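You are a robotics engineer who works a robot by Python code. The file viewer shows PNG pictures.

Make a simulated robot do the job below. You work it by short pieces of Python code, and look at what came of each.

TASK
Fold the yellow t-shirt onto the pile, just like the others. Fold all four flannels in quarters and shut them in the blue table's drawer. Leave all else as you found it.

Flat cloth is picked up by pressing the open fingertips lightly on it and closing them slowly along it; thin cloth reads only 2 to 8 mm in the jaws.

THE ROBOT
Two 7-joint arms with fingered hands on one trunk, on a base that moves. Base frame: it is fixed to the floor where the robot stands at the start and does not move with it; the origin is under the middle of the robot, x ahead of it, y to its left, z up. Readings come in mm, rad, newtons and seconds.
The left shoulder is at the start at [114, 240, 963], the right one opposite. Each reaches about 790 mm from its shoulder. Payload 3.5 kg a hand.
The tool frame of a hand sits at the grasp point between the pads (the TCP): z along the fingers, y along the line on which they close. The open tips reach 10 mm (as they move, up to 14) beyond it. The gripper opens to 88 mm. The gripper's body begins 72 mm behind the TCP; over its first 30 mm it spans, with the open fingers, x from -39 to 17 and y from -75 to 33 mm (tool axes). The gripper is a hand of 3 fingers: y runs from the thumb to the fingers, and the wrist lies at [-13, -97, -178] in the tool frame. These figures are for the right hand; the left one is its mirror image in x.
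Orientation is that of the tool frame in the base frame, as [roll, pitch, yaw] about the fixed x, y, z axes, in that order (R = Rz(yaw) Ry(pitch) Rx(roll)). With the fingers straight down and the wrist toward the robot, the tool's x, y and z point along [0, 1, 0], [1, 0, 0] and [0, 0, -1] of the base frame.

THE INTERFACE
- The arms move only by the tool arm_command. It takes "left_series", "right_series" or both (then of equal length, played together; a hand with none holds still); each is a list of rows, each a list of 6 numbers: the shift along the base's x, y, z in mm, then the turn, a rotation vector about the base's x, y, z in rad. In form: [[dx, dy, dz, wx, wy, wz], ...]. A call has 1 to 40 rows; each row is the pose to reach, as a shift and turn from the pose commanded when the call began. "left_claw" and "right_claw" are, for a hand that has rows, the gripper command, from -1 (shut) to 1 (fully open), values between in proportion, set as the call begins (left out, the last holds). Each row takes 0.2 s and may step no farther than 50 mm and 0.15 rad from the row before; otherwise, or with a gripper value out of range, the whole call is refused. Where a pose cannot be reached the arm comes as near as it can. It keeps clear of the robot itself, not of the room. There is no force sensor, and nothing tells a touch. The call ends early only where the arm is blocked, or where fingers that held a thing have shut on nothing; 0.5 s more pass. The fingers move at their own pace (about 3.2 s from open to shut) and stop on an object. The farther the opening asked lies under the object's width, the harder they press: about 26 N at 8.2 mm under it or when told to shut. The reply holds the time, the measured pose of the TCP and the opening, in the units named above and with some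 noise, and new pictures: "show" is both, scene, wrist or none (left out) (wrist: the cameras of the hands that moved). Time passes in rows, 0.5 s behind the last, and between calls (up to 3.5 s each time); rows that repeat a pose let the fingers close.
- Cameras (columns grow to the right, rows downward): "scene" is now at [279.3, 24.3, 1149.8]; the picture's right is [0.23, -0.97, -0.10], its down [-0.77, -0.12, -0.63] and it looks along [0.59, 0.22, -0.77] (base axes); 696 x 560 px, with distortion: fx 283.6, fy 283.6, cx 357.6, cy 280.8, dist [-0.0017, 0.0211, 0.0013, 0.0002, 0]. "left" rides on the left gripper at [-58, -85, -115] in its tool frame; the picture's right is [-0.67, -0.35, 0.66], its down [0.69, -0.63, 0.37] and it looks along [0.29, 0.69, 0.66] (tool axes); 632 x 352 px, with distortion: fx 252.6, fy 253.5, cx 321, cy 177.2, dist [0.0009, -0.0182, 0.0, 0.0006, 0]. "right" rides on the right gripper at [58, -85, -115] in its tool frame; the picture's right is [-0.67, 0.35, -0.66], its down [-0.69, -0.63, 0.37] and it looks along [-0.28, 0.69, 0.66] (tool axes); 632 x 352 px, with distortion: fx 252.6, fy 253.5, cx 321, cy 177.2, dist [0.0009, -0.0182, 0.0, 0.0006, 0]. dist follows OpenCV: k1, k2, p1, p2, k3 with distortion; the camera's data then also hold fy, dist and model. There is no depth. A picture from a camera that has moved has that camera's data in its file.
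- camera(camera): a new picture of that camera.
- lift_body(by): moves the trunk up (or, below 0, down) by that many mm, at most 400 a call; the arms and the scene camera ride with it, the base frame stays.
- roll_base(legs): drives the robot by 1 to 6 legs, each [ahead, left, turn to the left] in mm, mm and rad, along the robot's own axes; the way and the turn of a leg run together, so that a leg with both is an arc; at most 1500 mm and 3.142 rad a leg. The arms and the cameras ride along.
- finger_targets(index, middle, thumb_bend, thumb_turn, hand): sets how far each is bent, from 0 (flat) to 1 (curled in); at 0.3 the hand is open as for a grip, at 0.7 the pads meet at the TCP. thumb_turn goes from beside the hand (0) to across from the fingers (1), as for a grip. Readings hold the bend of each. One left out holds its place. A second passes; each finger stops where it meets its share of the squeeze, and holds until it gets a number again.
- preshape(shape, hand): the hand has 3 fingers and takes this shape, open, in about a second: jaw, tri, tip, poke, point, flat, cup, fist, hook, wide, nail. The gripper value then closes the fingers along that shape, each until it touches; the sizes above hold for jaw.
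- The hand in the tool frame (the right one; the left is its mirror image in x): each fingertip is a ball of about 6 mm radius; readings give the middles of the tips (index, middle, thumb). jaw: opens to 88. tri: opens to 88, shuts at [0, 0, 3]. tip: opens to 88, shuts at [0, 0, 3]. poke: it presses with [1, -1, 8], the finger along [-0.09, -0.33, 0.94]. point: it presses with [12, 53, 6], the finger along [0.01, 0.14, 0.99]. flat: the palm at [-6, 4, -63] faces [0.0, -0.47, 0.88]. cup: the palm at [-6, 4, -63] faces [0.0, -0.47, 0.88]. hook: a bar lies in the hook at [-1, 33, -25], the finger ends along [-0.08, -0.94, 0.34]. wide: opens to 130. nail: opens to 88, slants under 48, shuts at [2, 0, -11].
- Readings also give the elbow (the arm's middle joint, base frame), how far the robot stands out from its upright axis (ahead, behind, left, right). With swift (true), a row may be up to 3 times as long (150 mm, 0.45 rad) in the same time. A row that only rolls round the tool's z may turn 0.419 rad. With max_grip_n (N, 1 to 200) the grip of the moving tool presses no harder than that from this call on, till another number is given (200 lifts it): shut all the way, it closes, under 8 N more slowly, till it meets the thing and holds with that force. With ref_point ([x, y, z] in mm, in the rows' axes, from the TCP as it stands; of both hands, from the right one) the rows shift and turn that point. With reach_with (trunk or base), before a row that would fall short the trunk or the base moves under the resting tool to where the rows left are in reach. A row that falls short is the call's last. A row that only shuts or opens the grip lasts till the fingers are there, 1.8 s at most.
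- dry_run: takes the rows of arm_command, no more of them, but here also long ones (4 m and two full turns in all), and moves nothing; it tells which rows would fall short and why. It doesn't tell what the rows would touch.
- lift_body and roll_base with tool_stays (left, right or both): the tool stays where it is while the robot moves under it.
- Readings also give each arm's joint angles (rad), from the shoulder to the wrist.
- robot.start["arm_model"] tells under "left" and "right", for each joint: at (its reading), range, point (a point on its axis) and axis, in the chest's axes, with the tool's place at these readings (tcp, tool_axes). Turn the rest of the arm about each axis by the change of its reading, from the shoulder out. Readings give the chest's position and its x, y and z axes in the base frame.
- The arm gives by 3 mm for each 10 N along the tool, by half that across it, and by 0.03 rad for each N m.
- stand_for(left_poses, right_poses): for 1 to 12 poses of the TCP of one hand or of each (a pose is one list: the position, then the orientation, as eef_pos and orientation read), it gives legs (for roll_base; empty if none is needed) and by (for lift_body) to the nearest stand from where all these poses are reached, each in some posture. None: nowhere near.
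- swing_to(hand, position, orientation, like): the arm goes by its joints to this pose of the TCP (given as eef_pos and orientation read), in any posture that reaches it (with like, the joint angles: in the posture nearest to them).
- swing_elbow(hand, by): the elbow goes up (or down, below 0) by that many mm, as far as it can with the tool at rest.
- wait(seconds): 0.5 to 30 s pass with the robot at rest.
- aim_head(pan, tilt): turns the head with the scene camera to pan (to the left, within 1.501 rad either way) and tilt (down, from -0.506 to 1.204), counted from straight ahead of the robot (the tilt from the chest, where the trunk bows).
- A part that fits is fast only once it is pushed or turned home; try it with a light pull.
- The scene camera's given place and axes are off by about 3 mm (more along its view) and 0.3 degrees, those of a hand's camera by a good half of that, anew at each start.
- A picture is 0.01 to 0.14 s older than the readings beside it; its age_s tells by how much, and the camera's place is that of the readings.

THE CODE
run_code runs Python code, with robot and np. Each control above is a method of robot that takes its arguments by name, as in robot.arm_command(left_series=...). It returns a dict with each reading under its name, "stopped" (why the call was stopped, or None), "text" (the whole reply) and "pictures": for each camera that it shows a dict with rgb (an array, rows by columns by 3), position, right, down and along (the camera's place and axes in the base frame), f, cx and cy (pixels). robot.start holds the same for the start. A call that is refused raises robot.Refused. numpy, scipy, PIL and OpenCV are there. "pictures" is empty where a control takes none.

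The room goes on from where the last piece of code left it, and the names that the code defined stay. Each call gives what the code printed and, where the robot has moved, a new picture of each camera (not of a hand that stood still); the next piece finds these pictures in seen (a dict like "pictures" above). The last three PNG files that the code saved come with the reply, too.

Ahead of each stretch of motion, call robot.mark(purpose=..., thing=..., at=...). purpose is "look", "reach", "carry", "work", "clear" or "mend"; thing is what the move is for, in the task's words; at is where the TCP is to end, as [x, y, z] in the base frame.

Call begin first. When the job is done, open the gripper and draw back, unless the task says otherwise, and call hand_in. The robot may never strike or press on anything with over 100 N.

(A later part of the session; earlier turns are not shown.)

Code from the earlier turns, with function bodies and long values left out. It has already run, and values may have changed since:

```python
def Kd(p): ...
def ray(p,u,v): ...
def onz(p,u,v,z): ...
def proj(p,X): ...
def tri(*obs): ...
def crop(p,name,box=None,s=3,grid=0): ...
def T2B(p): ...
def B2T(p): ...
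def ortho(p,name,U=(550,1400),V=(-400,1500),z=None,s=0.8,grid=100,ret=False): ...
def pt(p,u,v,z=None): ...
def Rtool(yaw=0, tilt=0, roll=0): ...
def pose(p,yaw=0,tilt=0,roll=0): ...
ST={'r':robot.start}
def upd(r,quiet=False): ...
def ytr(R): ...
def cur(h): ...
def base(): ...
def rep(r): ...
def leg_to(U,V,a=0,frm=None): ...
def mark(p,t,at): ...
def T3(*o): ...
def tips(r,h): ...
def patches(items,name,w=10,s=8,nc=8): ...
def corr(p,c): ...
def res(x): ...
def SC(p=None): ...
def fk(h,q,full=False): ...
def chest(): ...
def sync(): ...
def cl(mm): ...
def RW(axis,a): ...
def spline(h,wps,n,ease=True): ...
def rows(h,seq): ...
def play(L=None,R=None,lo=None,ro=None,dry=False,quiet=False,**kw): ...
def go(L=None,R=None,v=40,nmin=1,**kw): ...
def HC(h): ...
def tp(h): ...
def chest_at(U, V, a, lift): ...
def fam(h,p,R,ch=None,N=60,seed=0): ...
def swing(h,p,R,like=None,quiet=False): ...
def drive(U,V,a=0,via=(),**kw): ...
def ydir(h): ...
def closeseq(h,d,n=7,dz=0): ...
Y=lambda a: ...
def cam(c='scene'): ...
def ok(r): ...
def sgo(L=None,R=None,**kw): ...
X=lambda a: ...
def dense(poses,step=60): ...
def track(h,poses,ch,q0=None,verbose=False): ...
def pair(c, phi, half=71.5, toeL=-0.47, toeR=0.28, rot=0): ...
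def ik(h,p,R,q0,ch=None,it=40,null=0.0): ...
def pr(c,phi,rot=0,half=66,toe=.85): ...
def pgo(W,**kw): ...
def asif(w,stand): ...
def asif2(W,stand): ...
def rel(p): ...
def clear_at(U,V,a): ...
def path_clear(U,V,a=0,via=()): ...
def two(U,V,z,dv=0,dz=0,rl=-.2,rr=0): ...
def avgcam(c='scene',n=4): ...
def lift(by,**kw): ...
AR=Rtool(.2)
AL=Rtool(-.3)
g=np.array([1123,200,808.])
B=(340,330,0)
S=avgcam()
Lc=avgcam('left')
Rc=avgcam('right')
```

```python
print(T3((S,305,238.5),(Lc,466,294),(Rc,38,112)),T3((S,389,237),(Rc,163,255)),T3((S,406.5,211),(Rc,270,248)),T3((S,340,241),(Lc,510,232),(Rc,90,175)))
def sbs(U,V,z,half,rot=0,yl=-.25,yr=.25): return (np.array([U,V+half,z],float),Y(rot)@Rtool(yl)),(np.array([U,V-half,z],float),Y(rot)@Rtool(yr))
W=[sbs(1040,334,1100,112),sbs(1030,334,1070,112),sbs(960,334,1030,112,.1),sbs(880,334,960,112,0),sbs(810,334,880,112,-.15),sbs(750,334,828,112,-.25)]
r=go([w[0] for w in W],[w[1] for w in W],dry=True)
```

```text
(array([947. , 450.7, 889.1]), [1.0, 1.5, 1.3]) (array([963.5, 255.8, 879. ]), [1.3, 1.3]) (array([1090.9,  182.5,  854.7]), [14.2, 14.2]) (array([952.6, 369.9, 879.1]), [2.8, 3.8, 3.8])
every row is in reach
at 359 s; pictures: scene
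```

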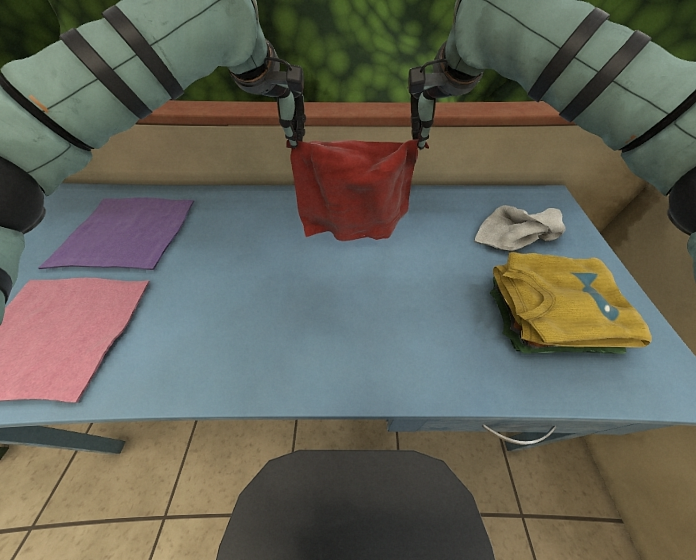

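```python
W=[sbs(1060,334,1100,113,-.1),sbs(1065,334,1060,113,-.1),sbs(1020,334,1032,113,-.1),sbs(930,334,1008,113,-.1),sbs(850,334,965,113,-.15),sbs(775,334,895,113,-.2),sbs(715,334,828,113,-.2)]
pgo(W,v=44)
S=cam();ortho(S,'a.png',U=(600,1100),V=(80,600),s=2,grid=50,z=808)
```

```text
every row is in reach
t 363.0 STOP: None | base [334.694 329.31    0.009] chest [ 348.  330. 1162.] bow 0.13
   left [715.6 445.3 827.9] [-0.26  0.19  0.05] op 0.0 q [ 0.8   0.92 -1.32  2.37  0.52 -1.7   1.92] el [ 574.  767. 1016.]
   right [714.9 219.4 827.8] [ 0.26  0.2  -0.05] op 0.0 q [ 0.82  0.91 -1.34  2.37  0.52 -1.71  1.95] el [ 579. -104. 1016.]
   err {'left': array([ 0.6, -1.7, -0.1]), 'right': array([-0.1, -1.6, -0.2])}
at 363 s; pictures: scene, right, left, a.png
```

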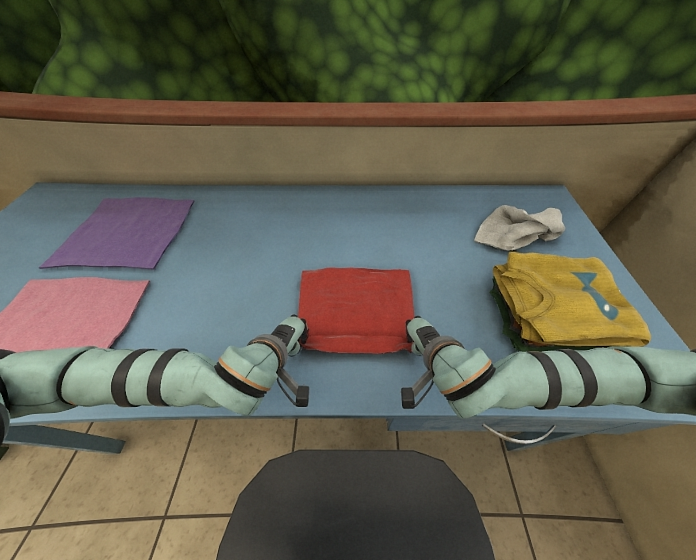

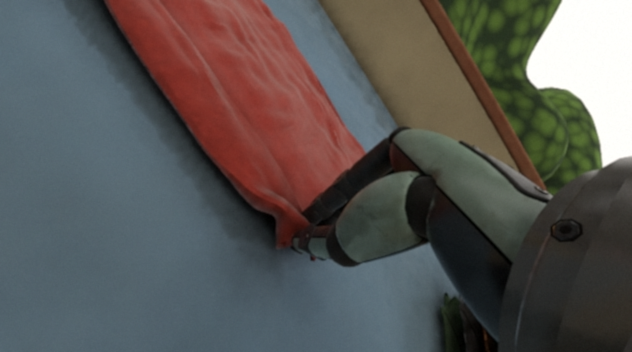

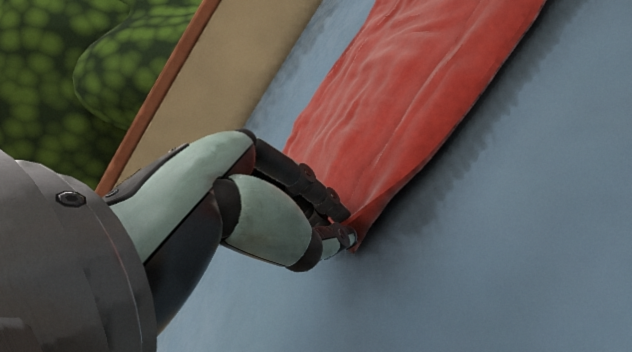

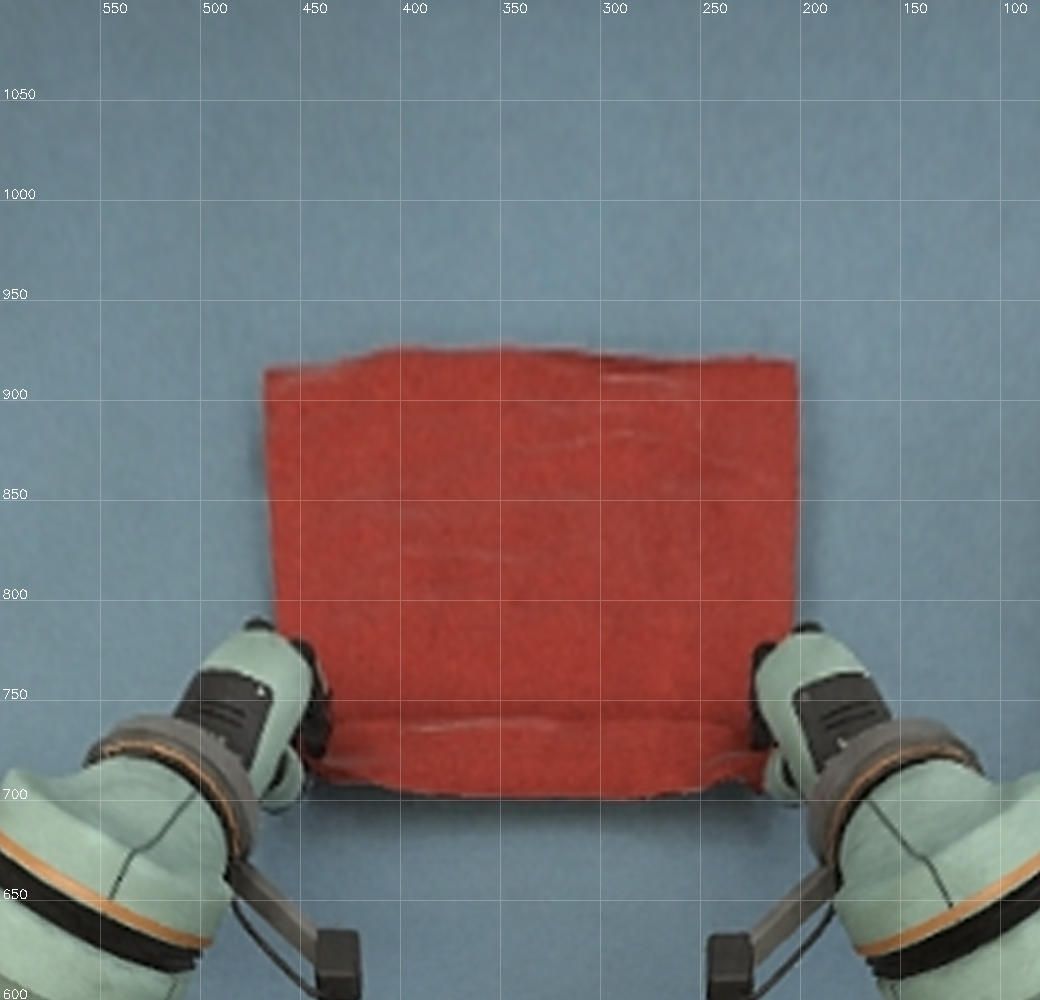

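```python
mark('work','red flannel',[870,445,822])
W=[sbs(735,334,870,112,-.1),sbs(795,335,898,112,0),sbs(845,335,872,112,.1),sbs(868,335,830,112,.15)]
L=[w[0] for w in W];R=[(w[1][0]+[k,0,0],w[1][1]) for w,k in zip(W,(2,6,10,14))]
sgo(L,R,v=26)
S=cam();ortho(S,'a.png',U=(700,1050),V=(130,550),s=2.5,grid=50,z=810)
```

```text
every row is in reach
t 366.2 STOP: None | base [334.694 329.31    0.009] chest [ 349.  329. 1164.] bow 0.13
   left [868.7 445.2 829.1] [-0.26 -0.15 -0.03] op 0.0 q [ 1.1   0.8  -1.14  1.68  1.2  -1.31  1.3 ] el [ 643.  717. 1062.]
   right [883.1 220.7 829.8] [ 0.26 -0.14  0.04] op 0.0 q [ 1.12  0.77 -1.15  1.62  1.21 -1.29  1.27] el [ 651.  -47. 1064.]
   err {'left': array([ 0.7, -1.8, -0.9]), 'right': array([ 1.1, -2.3, -0.2])}
at 366 s; pictures: scene, right, left, a.png
```

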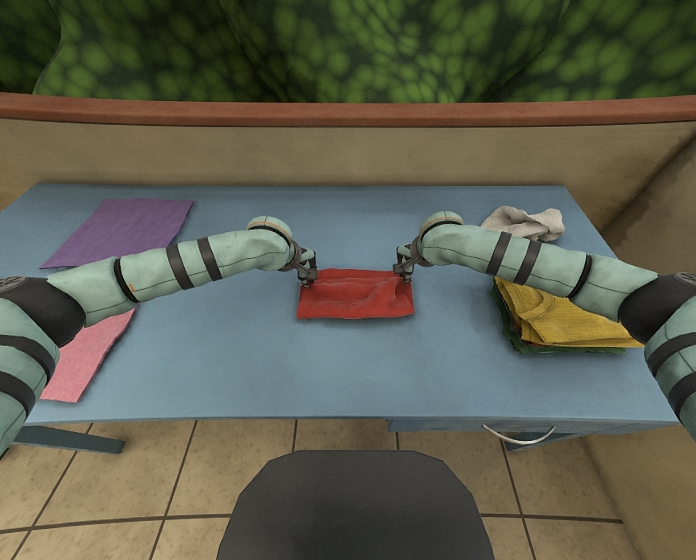

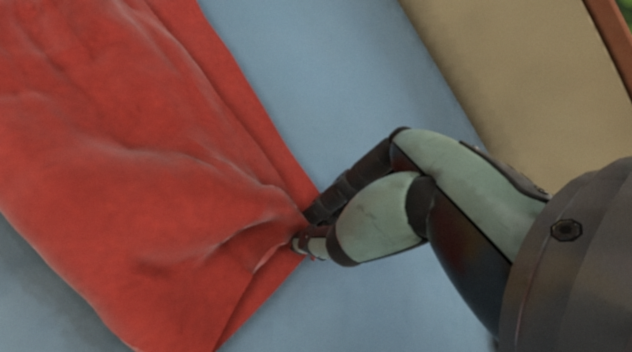

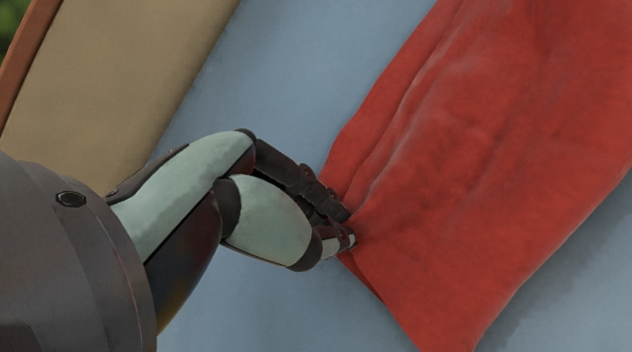

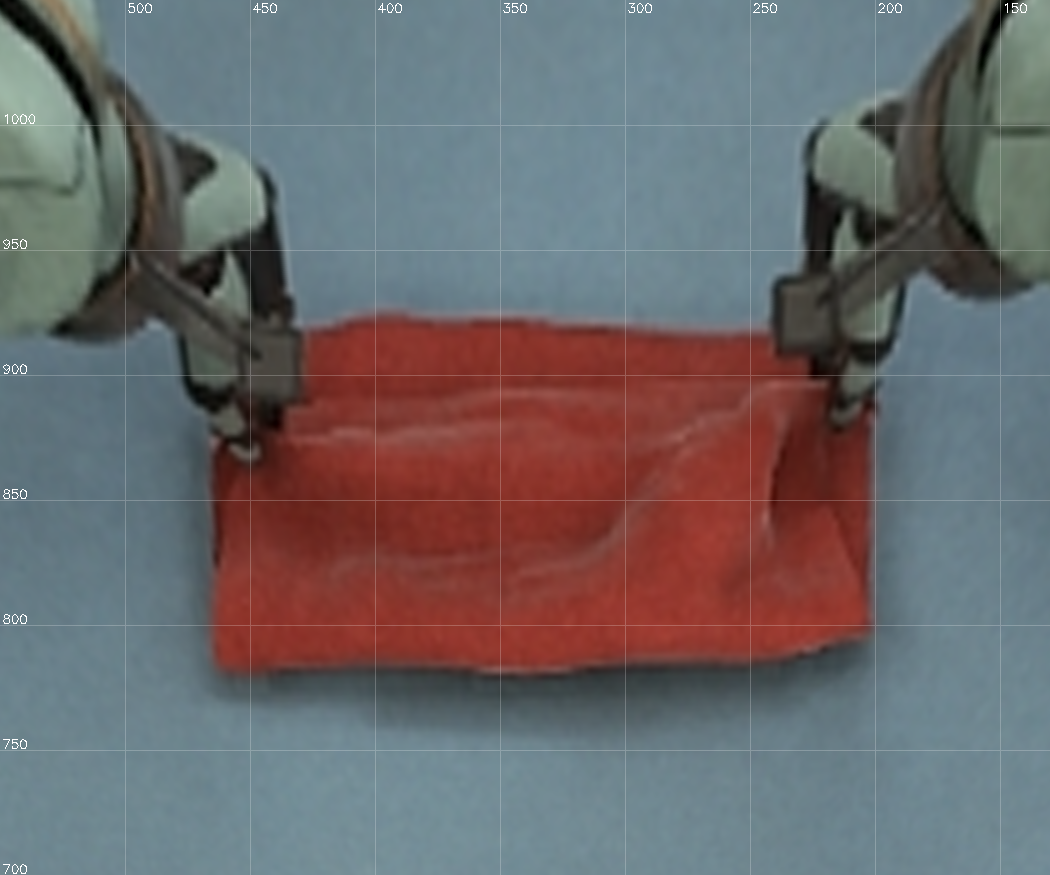

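```python
RLr=Rtool(-.25);RRr=Rtool(.25)
sgo([([886,448,817],RLr)],[([896,222,817],RRr)],v=12,quiet=True)
mark('clear','red flannel',[900,470,880])
L=[(np.array([886+2.4*i,448+.6*i,816.]),RLr) for i in range(1,8)];R=[(np.array([896+1.8*i,222-.8*i,816.]),RRr) for i in range(1,8)]
L+=[(np.array([905,455,835.]),RLr),(np.array([900,470,865.]),Rtool(-.38)),(np.array([885,505,885.]),Rtool(-.52))]
R+=[(np.array([910,214,835.]),RRr),(np.array([905,200,865.]),Rtool(.38)),(np.array([890,170,885.]),Rtool(.52))]
play(L,R,lo=38,ro=38,max_grip_n=15)
S=cam();ortho(S,'a.png',U=(700,1050),V=(130,550),s=2.5,grid=50,z=810)
```

```text
every row is in reach
t 371.0 STOP: None | base [334.694 329.31    0.009] chest [ 349.  330. 1163.] bow 0.13
   left [884.2 503.  884.9] [-0.52  0.   -0.  ] op 37.8 q [ 1.1   1.06 -1.1   1.79  1.29 -1.02  0.83] el [ 613.  775. 1106.]
   right [890.3 167.7 884.6] [ 0.52 -0.    0.  ] op 37.1 q [ 1.13  1.03 -1.12  1.76  1.28 -1.03  0.86] el [ 622. -107. 1105.]
   err {'left': array([-0.8, -2. , -0.1]), 'right': array([ 0.3, -2.3, -0.4])}
at 371 s; pictures: scene, right, left, a.png
```

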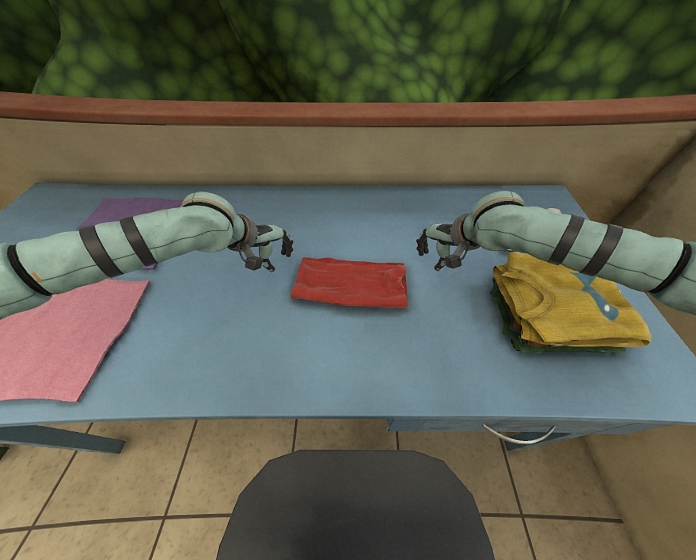

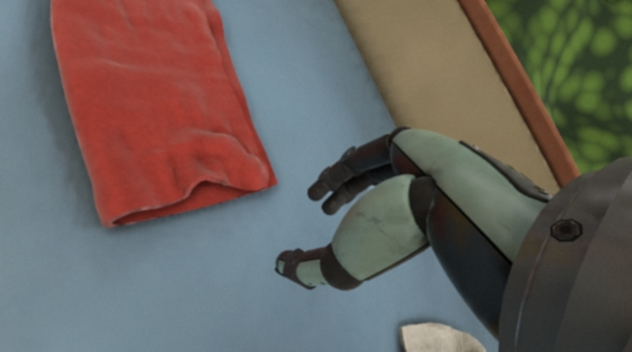

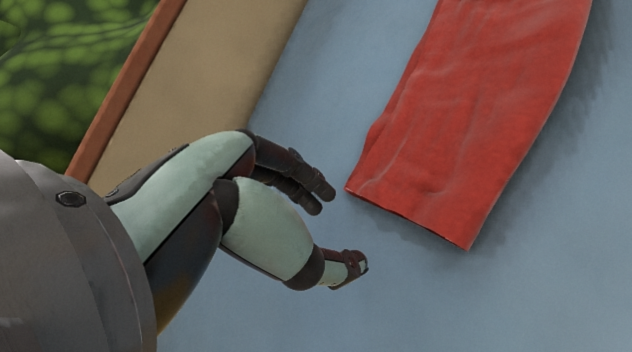

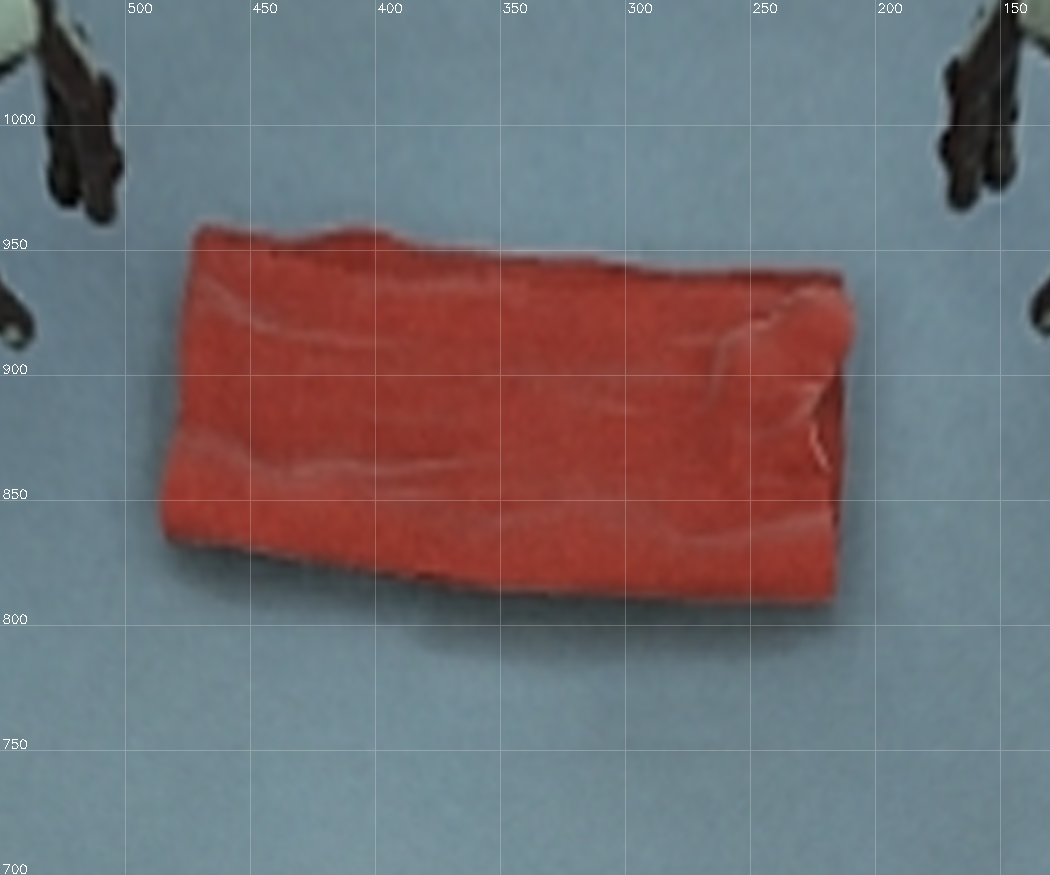

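```python
import inspect
p=cam('scene')
crop(p,'s.png',(0,0,696,560),2,False)
ortho(p,'o.png',U=(560,1300),V=(-350,1200),z=803,s=0.9,grid=True)
print(base(),cur('left'),cur('right'))
```

```text
[334.694 329.31    0.009] (array([884.244, 502.996, 884.9  ]), array([[ 0.204,  0.979,  0.001],
       [ 0.979, -0.204, -0.002],
       [-0.002,  0.002, -1.   ]])) (array([890.271, 167.732, 884.6  ]), array([[-0.741,  0.672, -0.   ],
       [ 0.672,  0.741, -0.   ],
       [ 0.   , -0.   , -1.   ]]))
at 371 s; pictures: s.png, o.png
```

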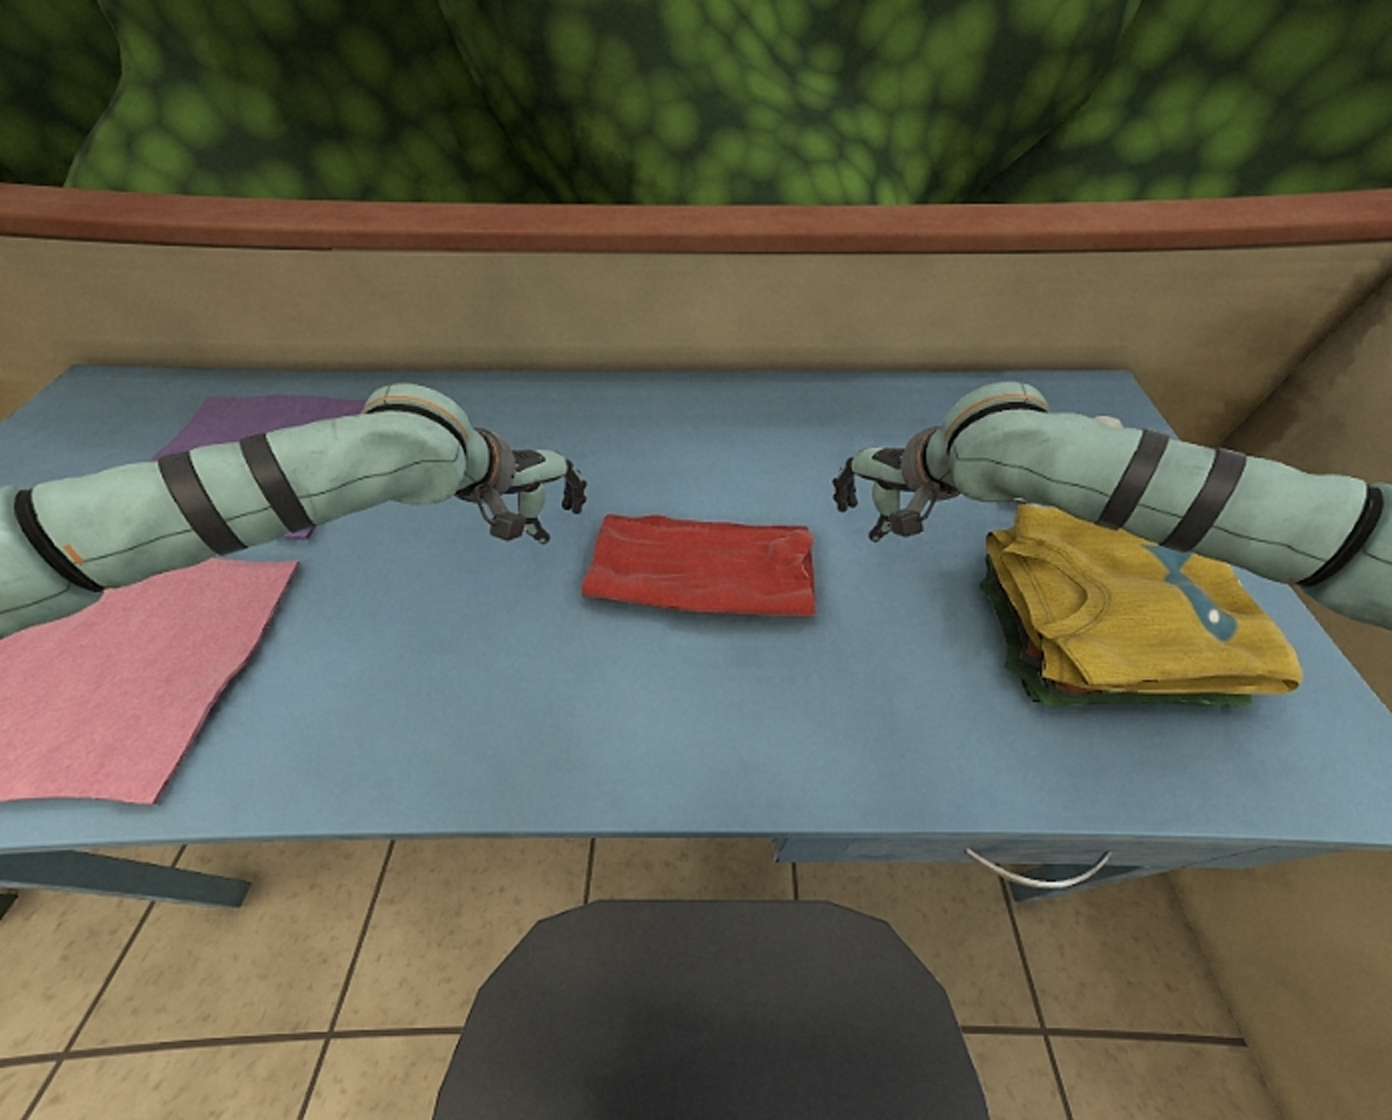

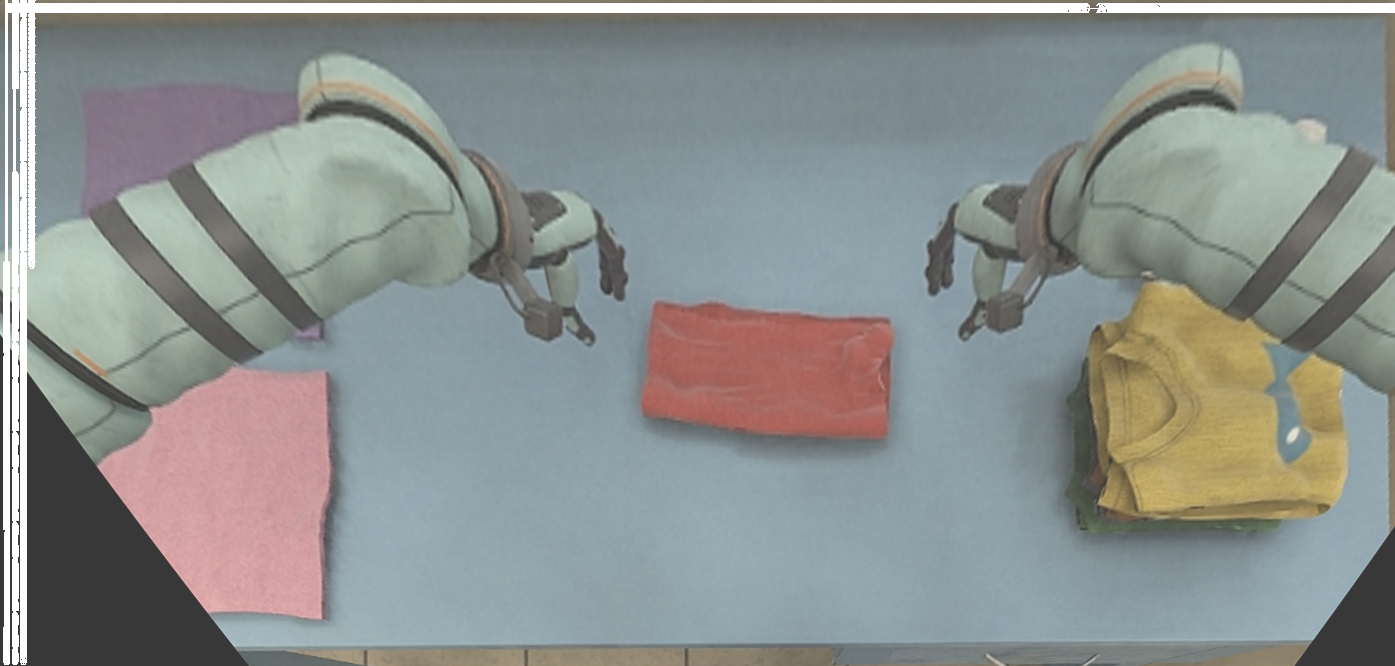

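```python
p=cam('scene'); pl=cam('left'); pr=cam('right')
ortho(p,'o.png',U=(760,1010),V=(160,540),z=805,s=3,grid=50)
crop(pl,'l.png',None,2,50); crop(pr,'r.png',None,2,50)
```

```text
at 371 s; pictures: o.png, l.png, r.png
```

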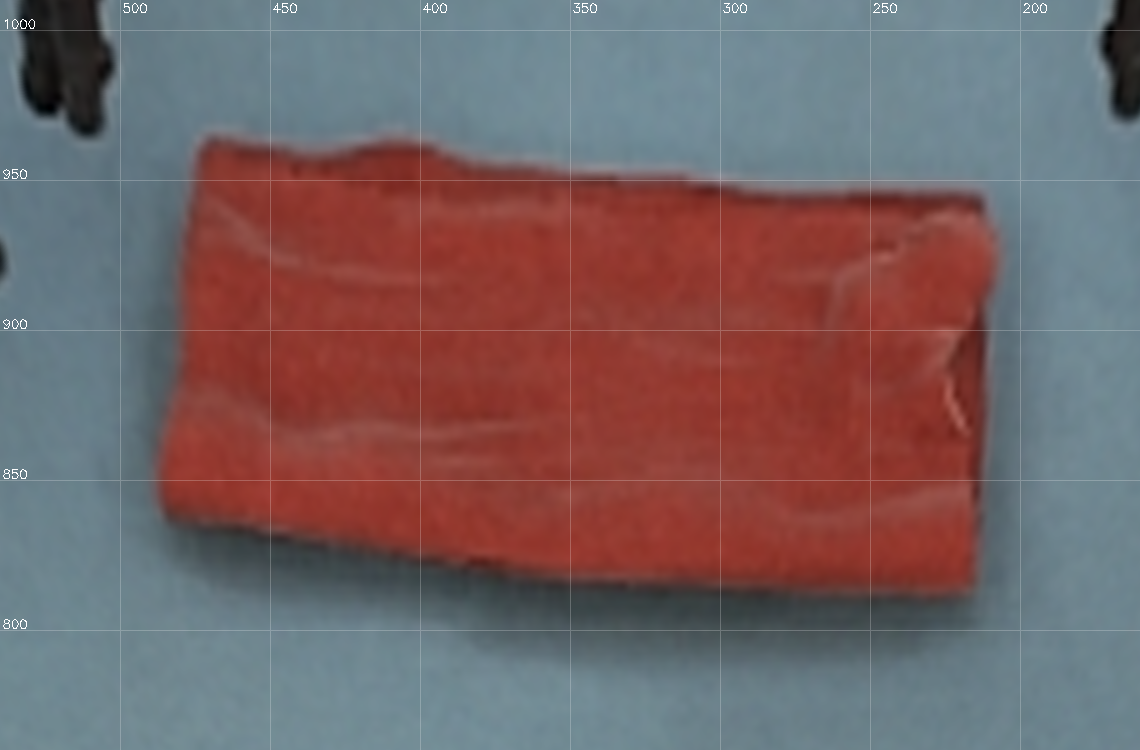

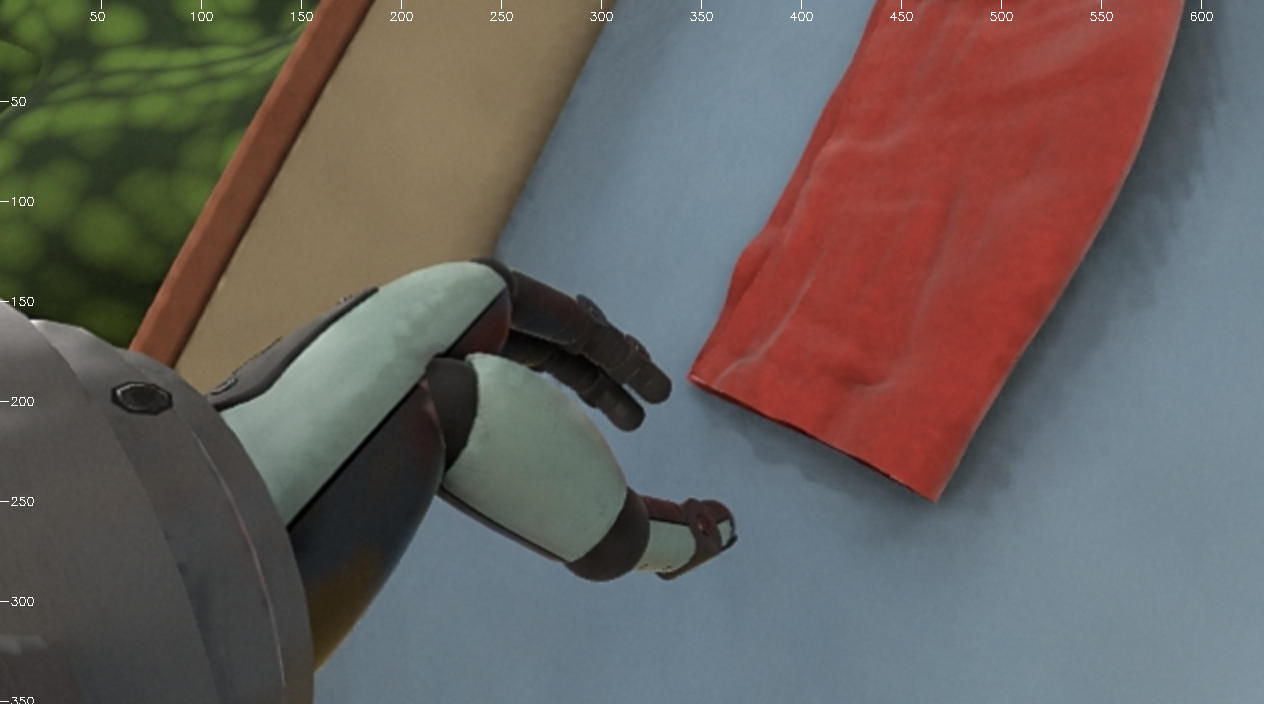

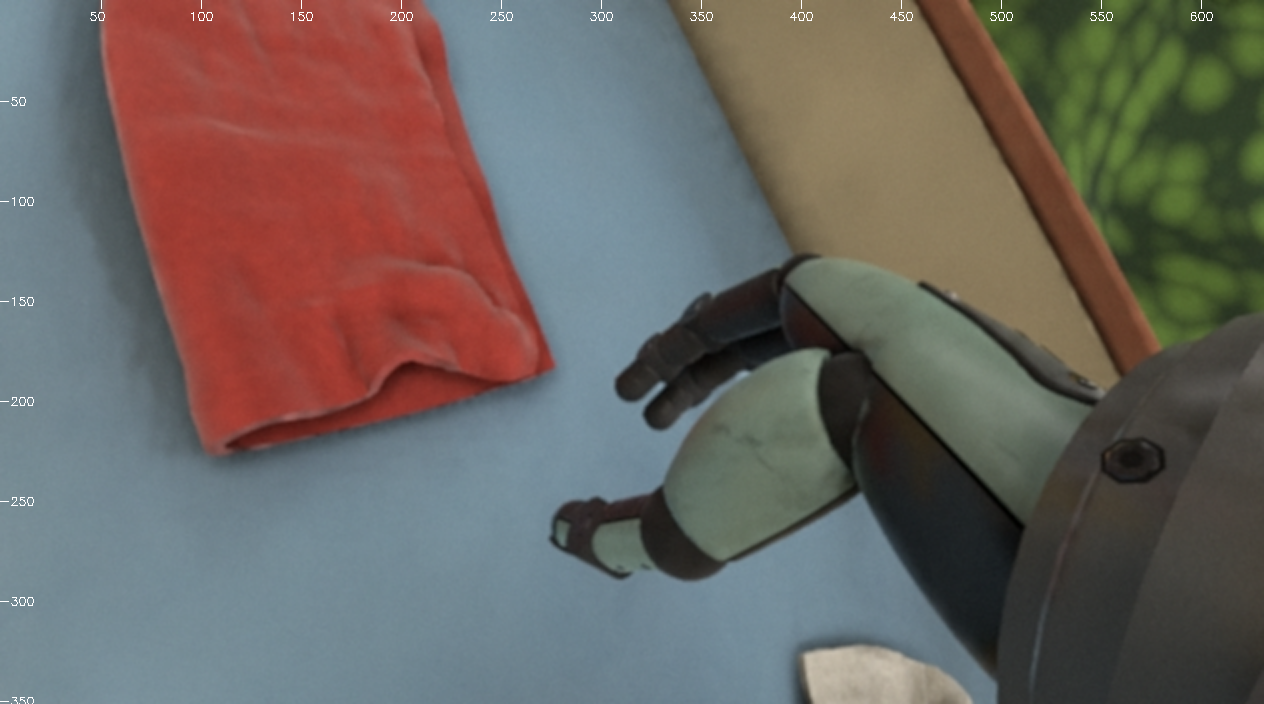

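```python
print(pt(pl,345,188,805),pt(pl,467,250,805),pt(pr,107,227,805),pt(pr,276,184,803))
A=np.array([834,486.]);Bc=np.array([960,472.]); A2=np.array([810,217.]);B2=np.array([941,214.])
def endframe(A,Bc,sgn):
    e=(Bc-A)/np.linalg.norm(Bc-A); n=np.array([e[1],-e[0]])*sgn   # n points to -V for sgn=+1
    return e,n
e,n=endframe(A,Bc,1); yaw=np.arctan2(n[1],n[0]); print(e,n,yaw)
gL=A+e*18+n*17; gR=Bc-e*17+n*17
e2,n2=endframe(A2,B2,1); yaw2=np.arctan2(n2[1],n2[0])
fL=A2+e2*20-n2*34; fR=B2-e2*18-n2*34
print(gL,gR,fL,fR,yaw2)
RL0=Rtool(yaw,0.07); RR0=Rtool(yaw+np.pi,-0.07)
print('thumb/finger z offs', (RL0@np.array([0,-26,3]))[2],(RL0@np.array([0,26,3]))[2],(RR0@np.array([0,-26,3]))[2],(RR0@np.array([0,26,3]))[2])
WL=[([gL[0]+5,gL[1]+15,875],Rtool(yaw+.2,0.05)),([*gL,845],RL0),([*gL,826],RL0)]
WR=[([gR[0],gR[1]-110,885],Rtool(yaw+np.pi-.2,-0.05)),([*gR,845],RR0),([*gR,826],RR0)]
go(WL,WR,dry=True)
mL=(gL+fL)/2;mR=(gR+fR)/2
go(WL+[([*mL,900],Rtool(yaw,-.2)),([*fL,826],Rtool(yaw2,-.45)),([fL[0],fL[1]-60,836],Rtool(yaw2,-.45))],WR+[([*mR,900],Rtool(yaw+np.pi,.2)),([*fR,826],Rtool(yaw2+np.pi,.45)),([fR[0],fR[1]-60,836],Rtool(yaw2+np.pi,.45))],dry=True)
```

```text
[959.896 468.526 805.   ] [835.396 482.051 805.   ] [812.844 215.918 805.   ] [944.681 212.376 803.   ]
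[ 0.994 -0.11 ] [-0.11  -0.994] -1.6814535479687922
[850.013 467.116] [941.227 456.981] [830.773 250.533] [923.783 248.403] -1.5936930880162805
thumb/finger z offs -4.81116703153569 -1.1741389699839868 -1.1741389699839866 -4.811167031535691
right hand would fall short: row 10, 11, 12 (row 10: the arm is stretched; short by 33.0 mm and 0.052 rad; the last pose is in reach with the trunk moved by -150.0 mm; with reach_with the robot looks for a place from which the rows are in reach)
right hand would fall short: row 9, 10, 11, 12 (row 9: the arm is stretched; short by 14.0 mm and 0.017 rad; another posture of the arm reaches the last pose; with reach_with the robot looks for a place from which the rows are in reach)
at 371 s; pictures: scene
```

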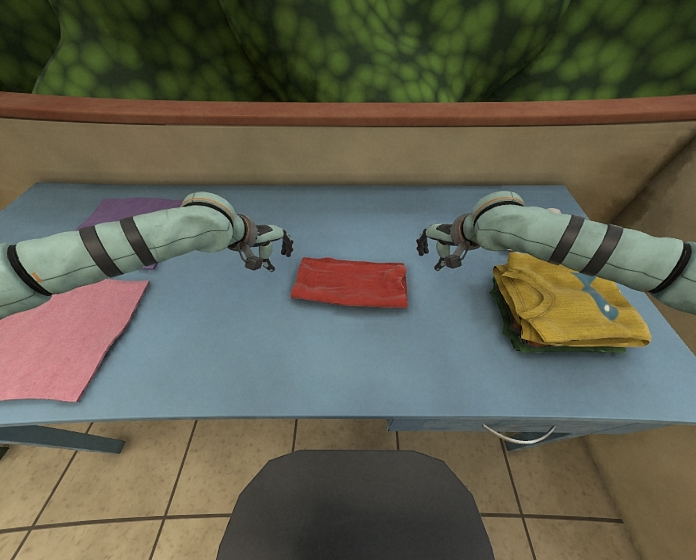

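```python
A=np.array([834.5,483.5]);Bc=np.array([960,470.]); A2=np.array([812,216.]);B2=np.array([943,213.])
e,n=endframe(A,Bc,1); yaw=np.arctan2(n[1],n[0])
gR=A+e*19+n*17; gL=Bc-e*18+n*17
e2,n2=endframe(A2,B2,1); yaw2=np.arctan2(n2[1],n2[0])
fR=A2+e2*21-n2*34; fL=B2-e2*20-n2*34
RL0=Rtool(yaw,0.07); RR0=Rtool(yaw+np.pi,-0.07)
WL=[([gL[0]-8,gL[1]+15,875],Rtool(yaw+.2,0.05)),([*gL,845],RL0),([*gL,826],RL0)]
WR=[([gR[0],gR[1]-110,885],Rtool(yaw+np.pi-.2,-0.05)),([gR[0],gR[1]-8,850],RR0),([*gR,826],RR0)]
mL=(gL+fL)/2;mR=(gR+fR)/2
go(WL+[([*gL,806],RL0)],WR+[([*gR,806],RR0)],dry=True)
go(WL+[([*mL,900],Rtool(yaw,-.2)),([*fL,826],Rtool(yaw2,-.45)),([fL[0],fL[1]-50,836],Rtool(yaw2,-.45))],WR+[([*mR,900],Rtool(yaw+np.pi,.2)),([*fR,826],Rtool(yaw2+np.pi,.45)),([fR[0],fR[1]-50,836],Rtool(yaw2+np.pi,.45))],dry=True)
for t in (-.45,-.3,-.15,0):
    print(t);go([([*fL,826],Rtool(yaw2,t)),([fL[0],fL[1]-45,830],Rtool(yaw2,t))],None,dry=True)
print(robot.start['text'][:200]); print(ST['r']['text'])
```

```text
every row is in reach
left hand would fall short: row 16, 17, 18, 19 (row 16: the arm is stretched; short by 38.0 mm and 0.07 rad; the last pose is in reach with the trunk moved by -200.0 mm; with reach_with the robot looks for a place from which the rows are in reach)
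-0.45
left hand would fall short: row 9, 10, 11, 12 (row 9: the arm is stretched; short by 17.0 mm and 0.052 rad; the last pose is in reach with the trunk moved by -150.0 mm; with reach_with the robot looks for a place from which the rows are in reach)
-0.3
left hand would fall short: row 9, 10, 11, 12 (row 9: the arm is stretched; short by 4.0 mm and 0.017 rad; the last pose is in reach with the trunk moved by -200.0 mm; with reach_with the robot looks for a place from which the rows are in reach)
-0.15
left hand would fall short: row 10, 11, 12 (row 10: the arm is stretched; short by 25.0 mm and 0.087 rad; the last pose is in reach with the trunk moved by -150.0 mm; with reach_with the robot looks for a place from which the rows are in reach)
0
left hand would fall short: row 9, 10, 11 (row 9: the arm is stretched; short by 12.0 mm and 0.035 rad; the last pose is in reach with the trunk moved by -150.0 mm; with reach_with the robot looks for a place from which the rows are in reach)
t: 0.0
left_eef_pos: [425.5, 364.7, 820.3]
left_orientation: [-3.14, 0.0, 1.569]
left_opening: 87.5
left_shape: jaw
left_bend: [0.3, 0.3, 0.3, 0.97]
left_fingertips: [[-5.5, 49.2, 2.3], [9.5, 49.4, 3.
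t: 371.0
left_eef_pos: [684.9, 752.2, 884.9]
left_orientation: [3.14, 0.002, 1.365]
left_opening: 37.8
left_shape: jaw
left_bend: [0.53, 0.53, 0.53, 1.0]
left_fingertips: [[-4.5, 24.6, 3.3], [8.9, 24.3, 3.3], [0.0, -25.8, 2.4]]
left_joint angles: [1.105, 1.056, -1.105, 1.789, 1.292, -1.019, 0.833]
left_elbow: [343.0, 927.0, 1106.0]
right_eef_pos: [794.5, 435.3, 884.6]
right_orientation: [3.142, 0.0, 2.405]
right_opening: 37.1
right_shape: jaw
right_bend: [0.53, 0.53, 0.54, 1.0]
right_fingertips: [[5.1, 24.6, 3.0], [-8.2, 25.1, 2.7], [0.0, -25.9, 2.6]]
right_joint angles: [1.127, 1.028, -1.121, 1.765, 1.285, -1.03, 0.855]
right_elbow: [625.0, 91.0, 1105.0]
left joints allow a turn about the tool's z of: [4.538, -1.571]
right joints allow a turn about the tool's z of: [1.571, -2.269]
trunk travel left (down, up): [-239.0, 215.0]
robot x, y, heading: [216.2, 416.8, 0.324]
stands out: [610.0, 260.0, 510.0, 500.0]
chest position: [229.6, 421.4, 1162.7]
chest axes: [[0.9423, 0.3098, -0.1269], [-0.3123, 0.95, 0.0], [0.1205, 0.0397, 0.9919]]
head pan, tilt: [0.0, 0.801]
at 371 s; pictures: scene
```

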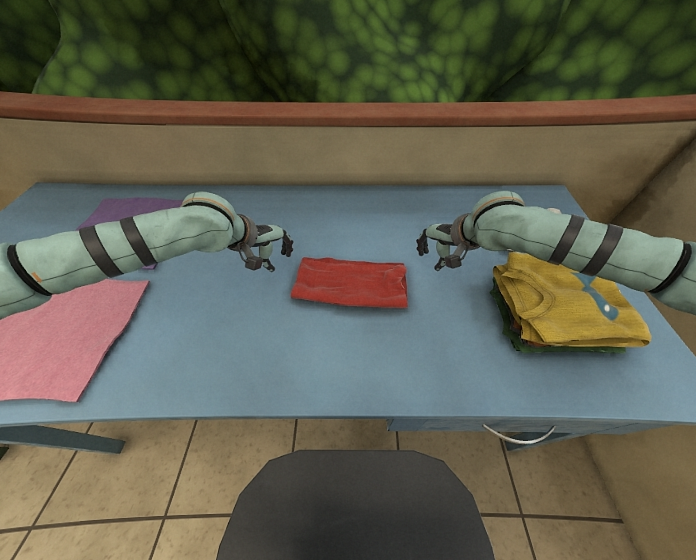

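```python
FL=[([*gL,806],RL0),([*mL,900],Rtool(yaw,-.2)),([*fL,826],Rtool(yaw2,-.4)),([fL[0],fL[1]-45,830],Rtool(yaw2,-.3))]
FR=[([*gR,806],RR0),([*mR,900],Rtool(yaw+np.pi,.2)),([*fR,826],Rtool(yaw2+np.pi,.4)),([fR[0],fR[1]-45,830],Rtool(yaw2+np.pi,.3))]
for st in [(385,310,0),(385,290,0)]:
    print(st,path_clear(*st).min())
    go([asif(w,st) for w in WL+FL],[asif(w,st) for w in WR+FR],dry=True)
```

```text
(385, 310, 0) 15.999999811351245
every row is in reach
(385, 290, 0) 15.999999811351245
every row is in reach
at 371 s; pictures: scene
```

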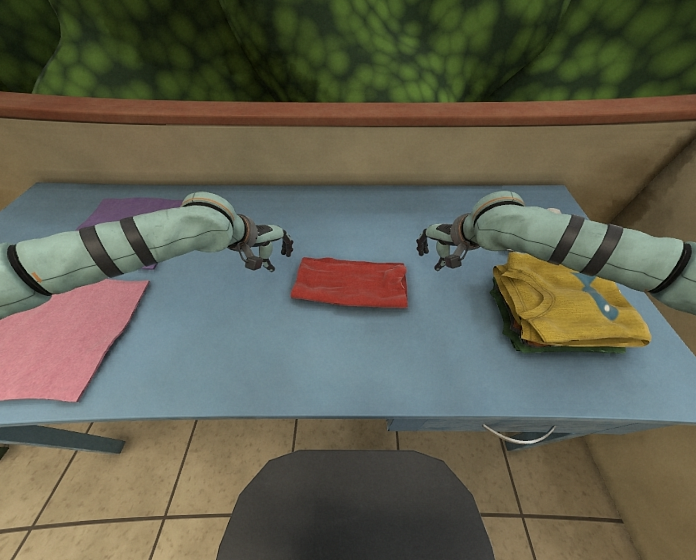

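```python
mark('reach','red flannel',[*gL,826])
drive(380,305,0); print(base())
WL=[([gL[0]-2,gL[1]+8,875],Rtool(yaw+.2,0.05)),([*gL,850],RL0),([*gL,828],RL0)]
WR=[([gR[0]+5,gR[1]-110,885],Rtool(yaw+np.pi-.2,-0.05)),([gR[0],gR[1]-8,852],RR0),([*gR,828],RR0)]
sgo(WL,WR,lo=42,ro=42,v=42)
pl=cam('left');pr=cam('right');p=cam('scene')
crop(pl,'l.png',None,2,50); crop(pr,'r.png',None,2,50)
print(tp('left'),tp('right'))
```

```text
t 372.5 STOP: None | base [385.2   310.012  -0.003] chest [ 395.  305. 1163.] bow 0.13
   left [931.3 473.2 884.5] [-0.53 -0.   -0.  ] op 38.2 q [ 1.1   1.06 -1.1   1.79  1.29 -1.02  0.83] el [ 662.  749. 1106.]
   right [933.7 138.  884.1] [0.51 0.   0.  ] op 37.1 q [ 1.13  1.03 -1.12  1.77  1.28 -1.03  0.86] el [ 663. -134. 1105.]
[385.2   310.012  -0.003]
every row is in reach
t 375.8 STOP: None | base [385.041 310.169  -0.003] chest [ 393.  307. 1163.] bow 0.13
   left [940.4 455.2 828.3] [-1.68  0.08 -0.  ] op 41.0 q [ 1.09  0.7  -0.94  1.03  2.32 -1.45 -0.96] el [ 699.  668. 1052.]
   right [851.  465.6 828.8] [ 1.46 -0.07  0.  ] op 41.0 q [ 1.34  0.13 -1.24  1.1   1.64 -1.06 -0.04] el [ 723.  125. 1058.]
   err {'left': array([0.1, 0.2, 0.3]), 'right': array([-0.6,  1. ,  0.8])}
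[[932.3 429.5 826.9]
 [946.6 427.  828.1]
 [943.7 481.7 824. ]] [[849.5 492.6 823.5]
 [863.  490.8 823.9]
 [848.3 438.  828. ]]
at 376 s; pictures: scene, right, left, l.png, r.png
```

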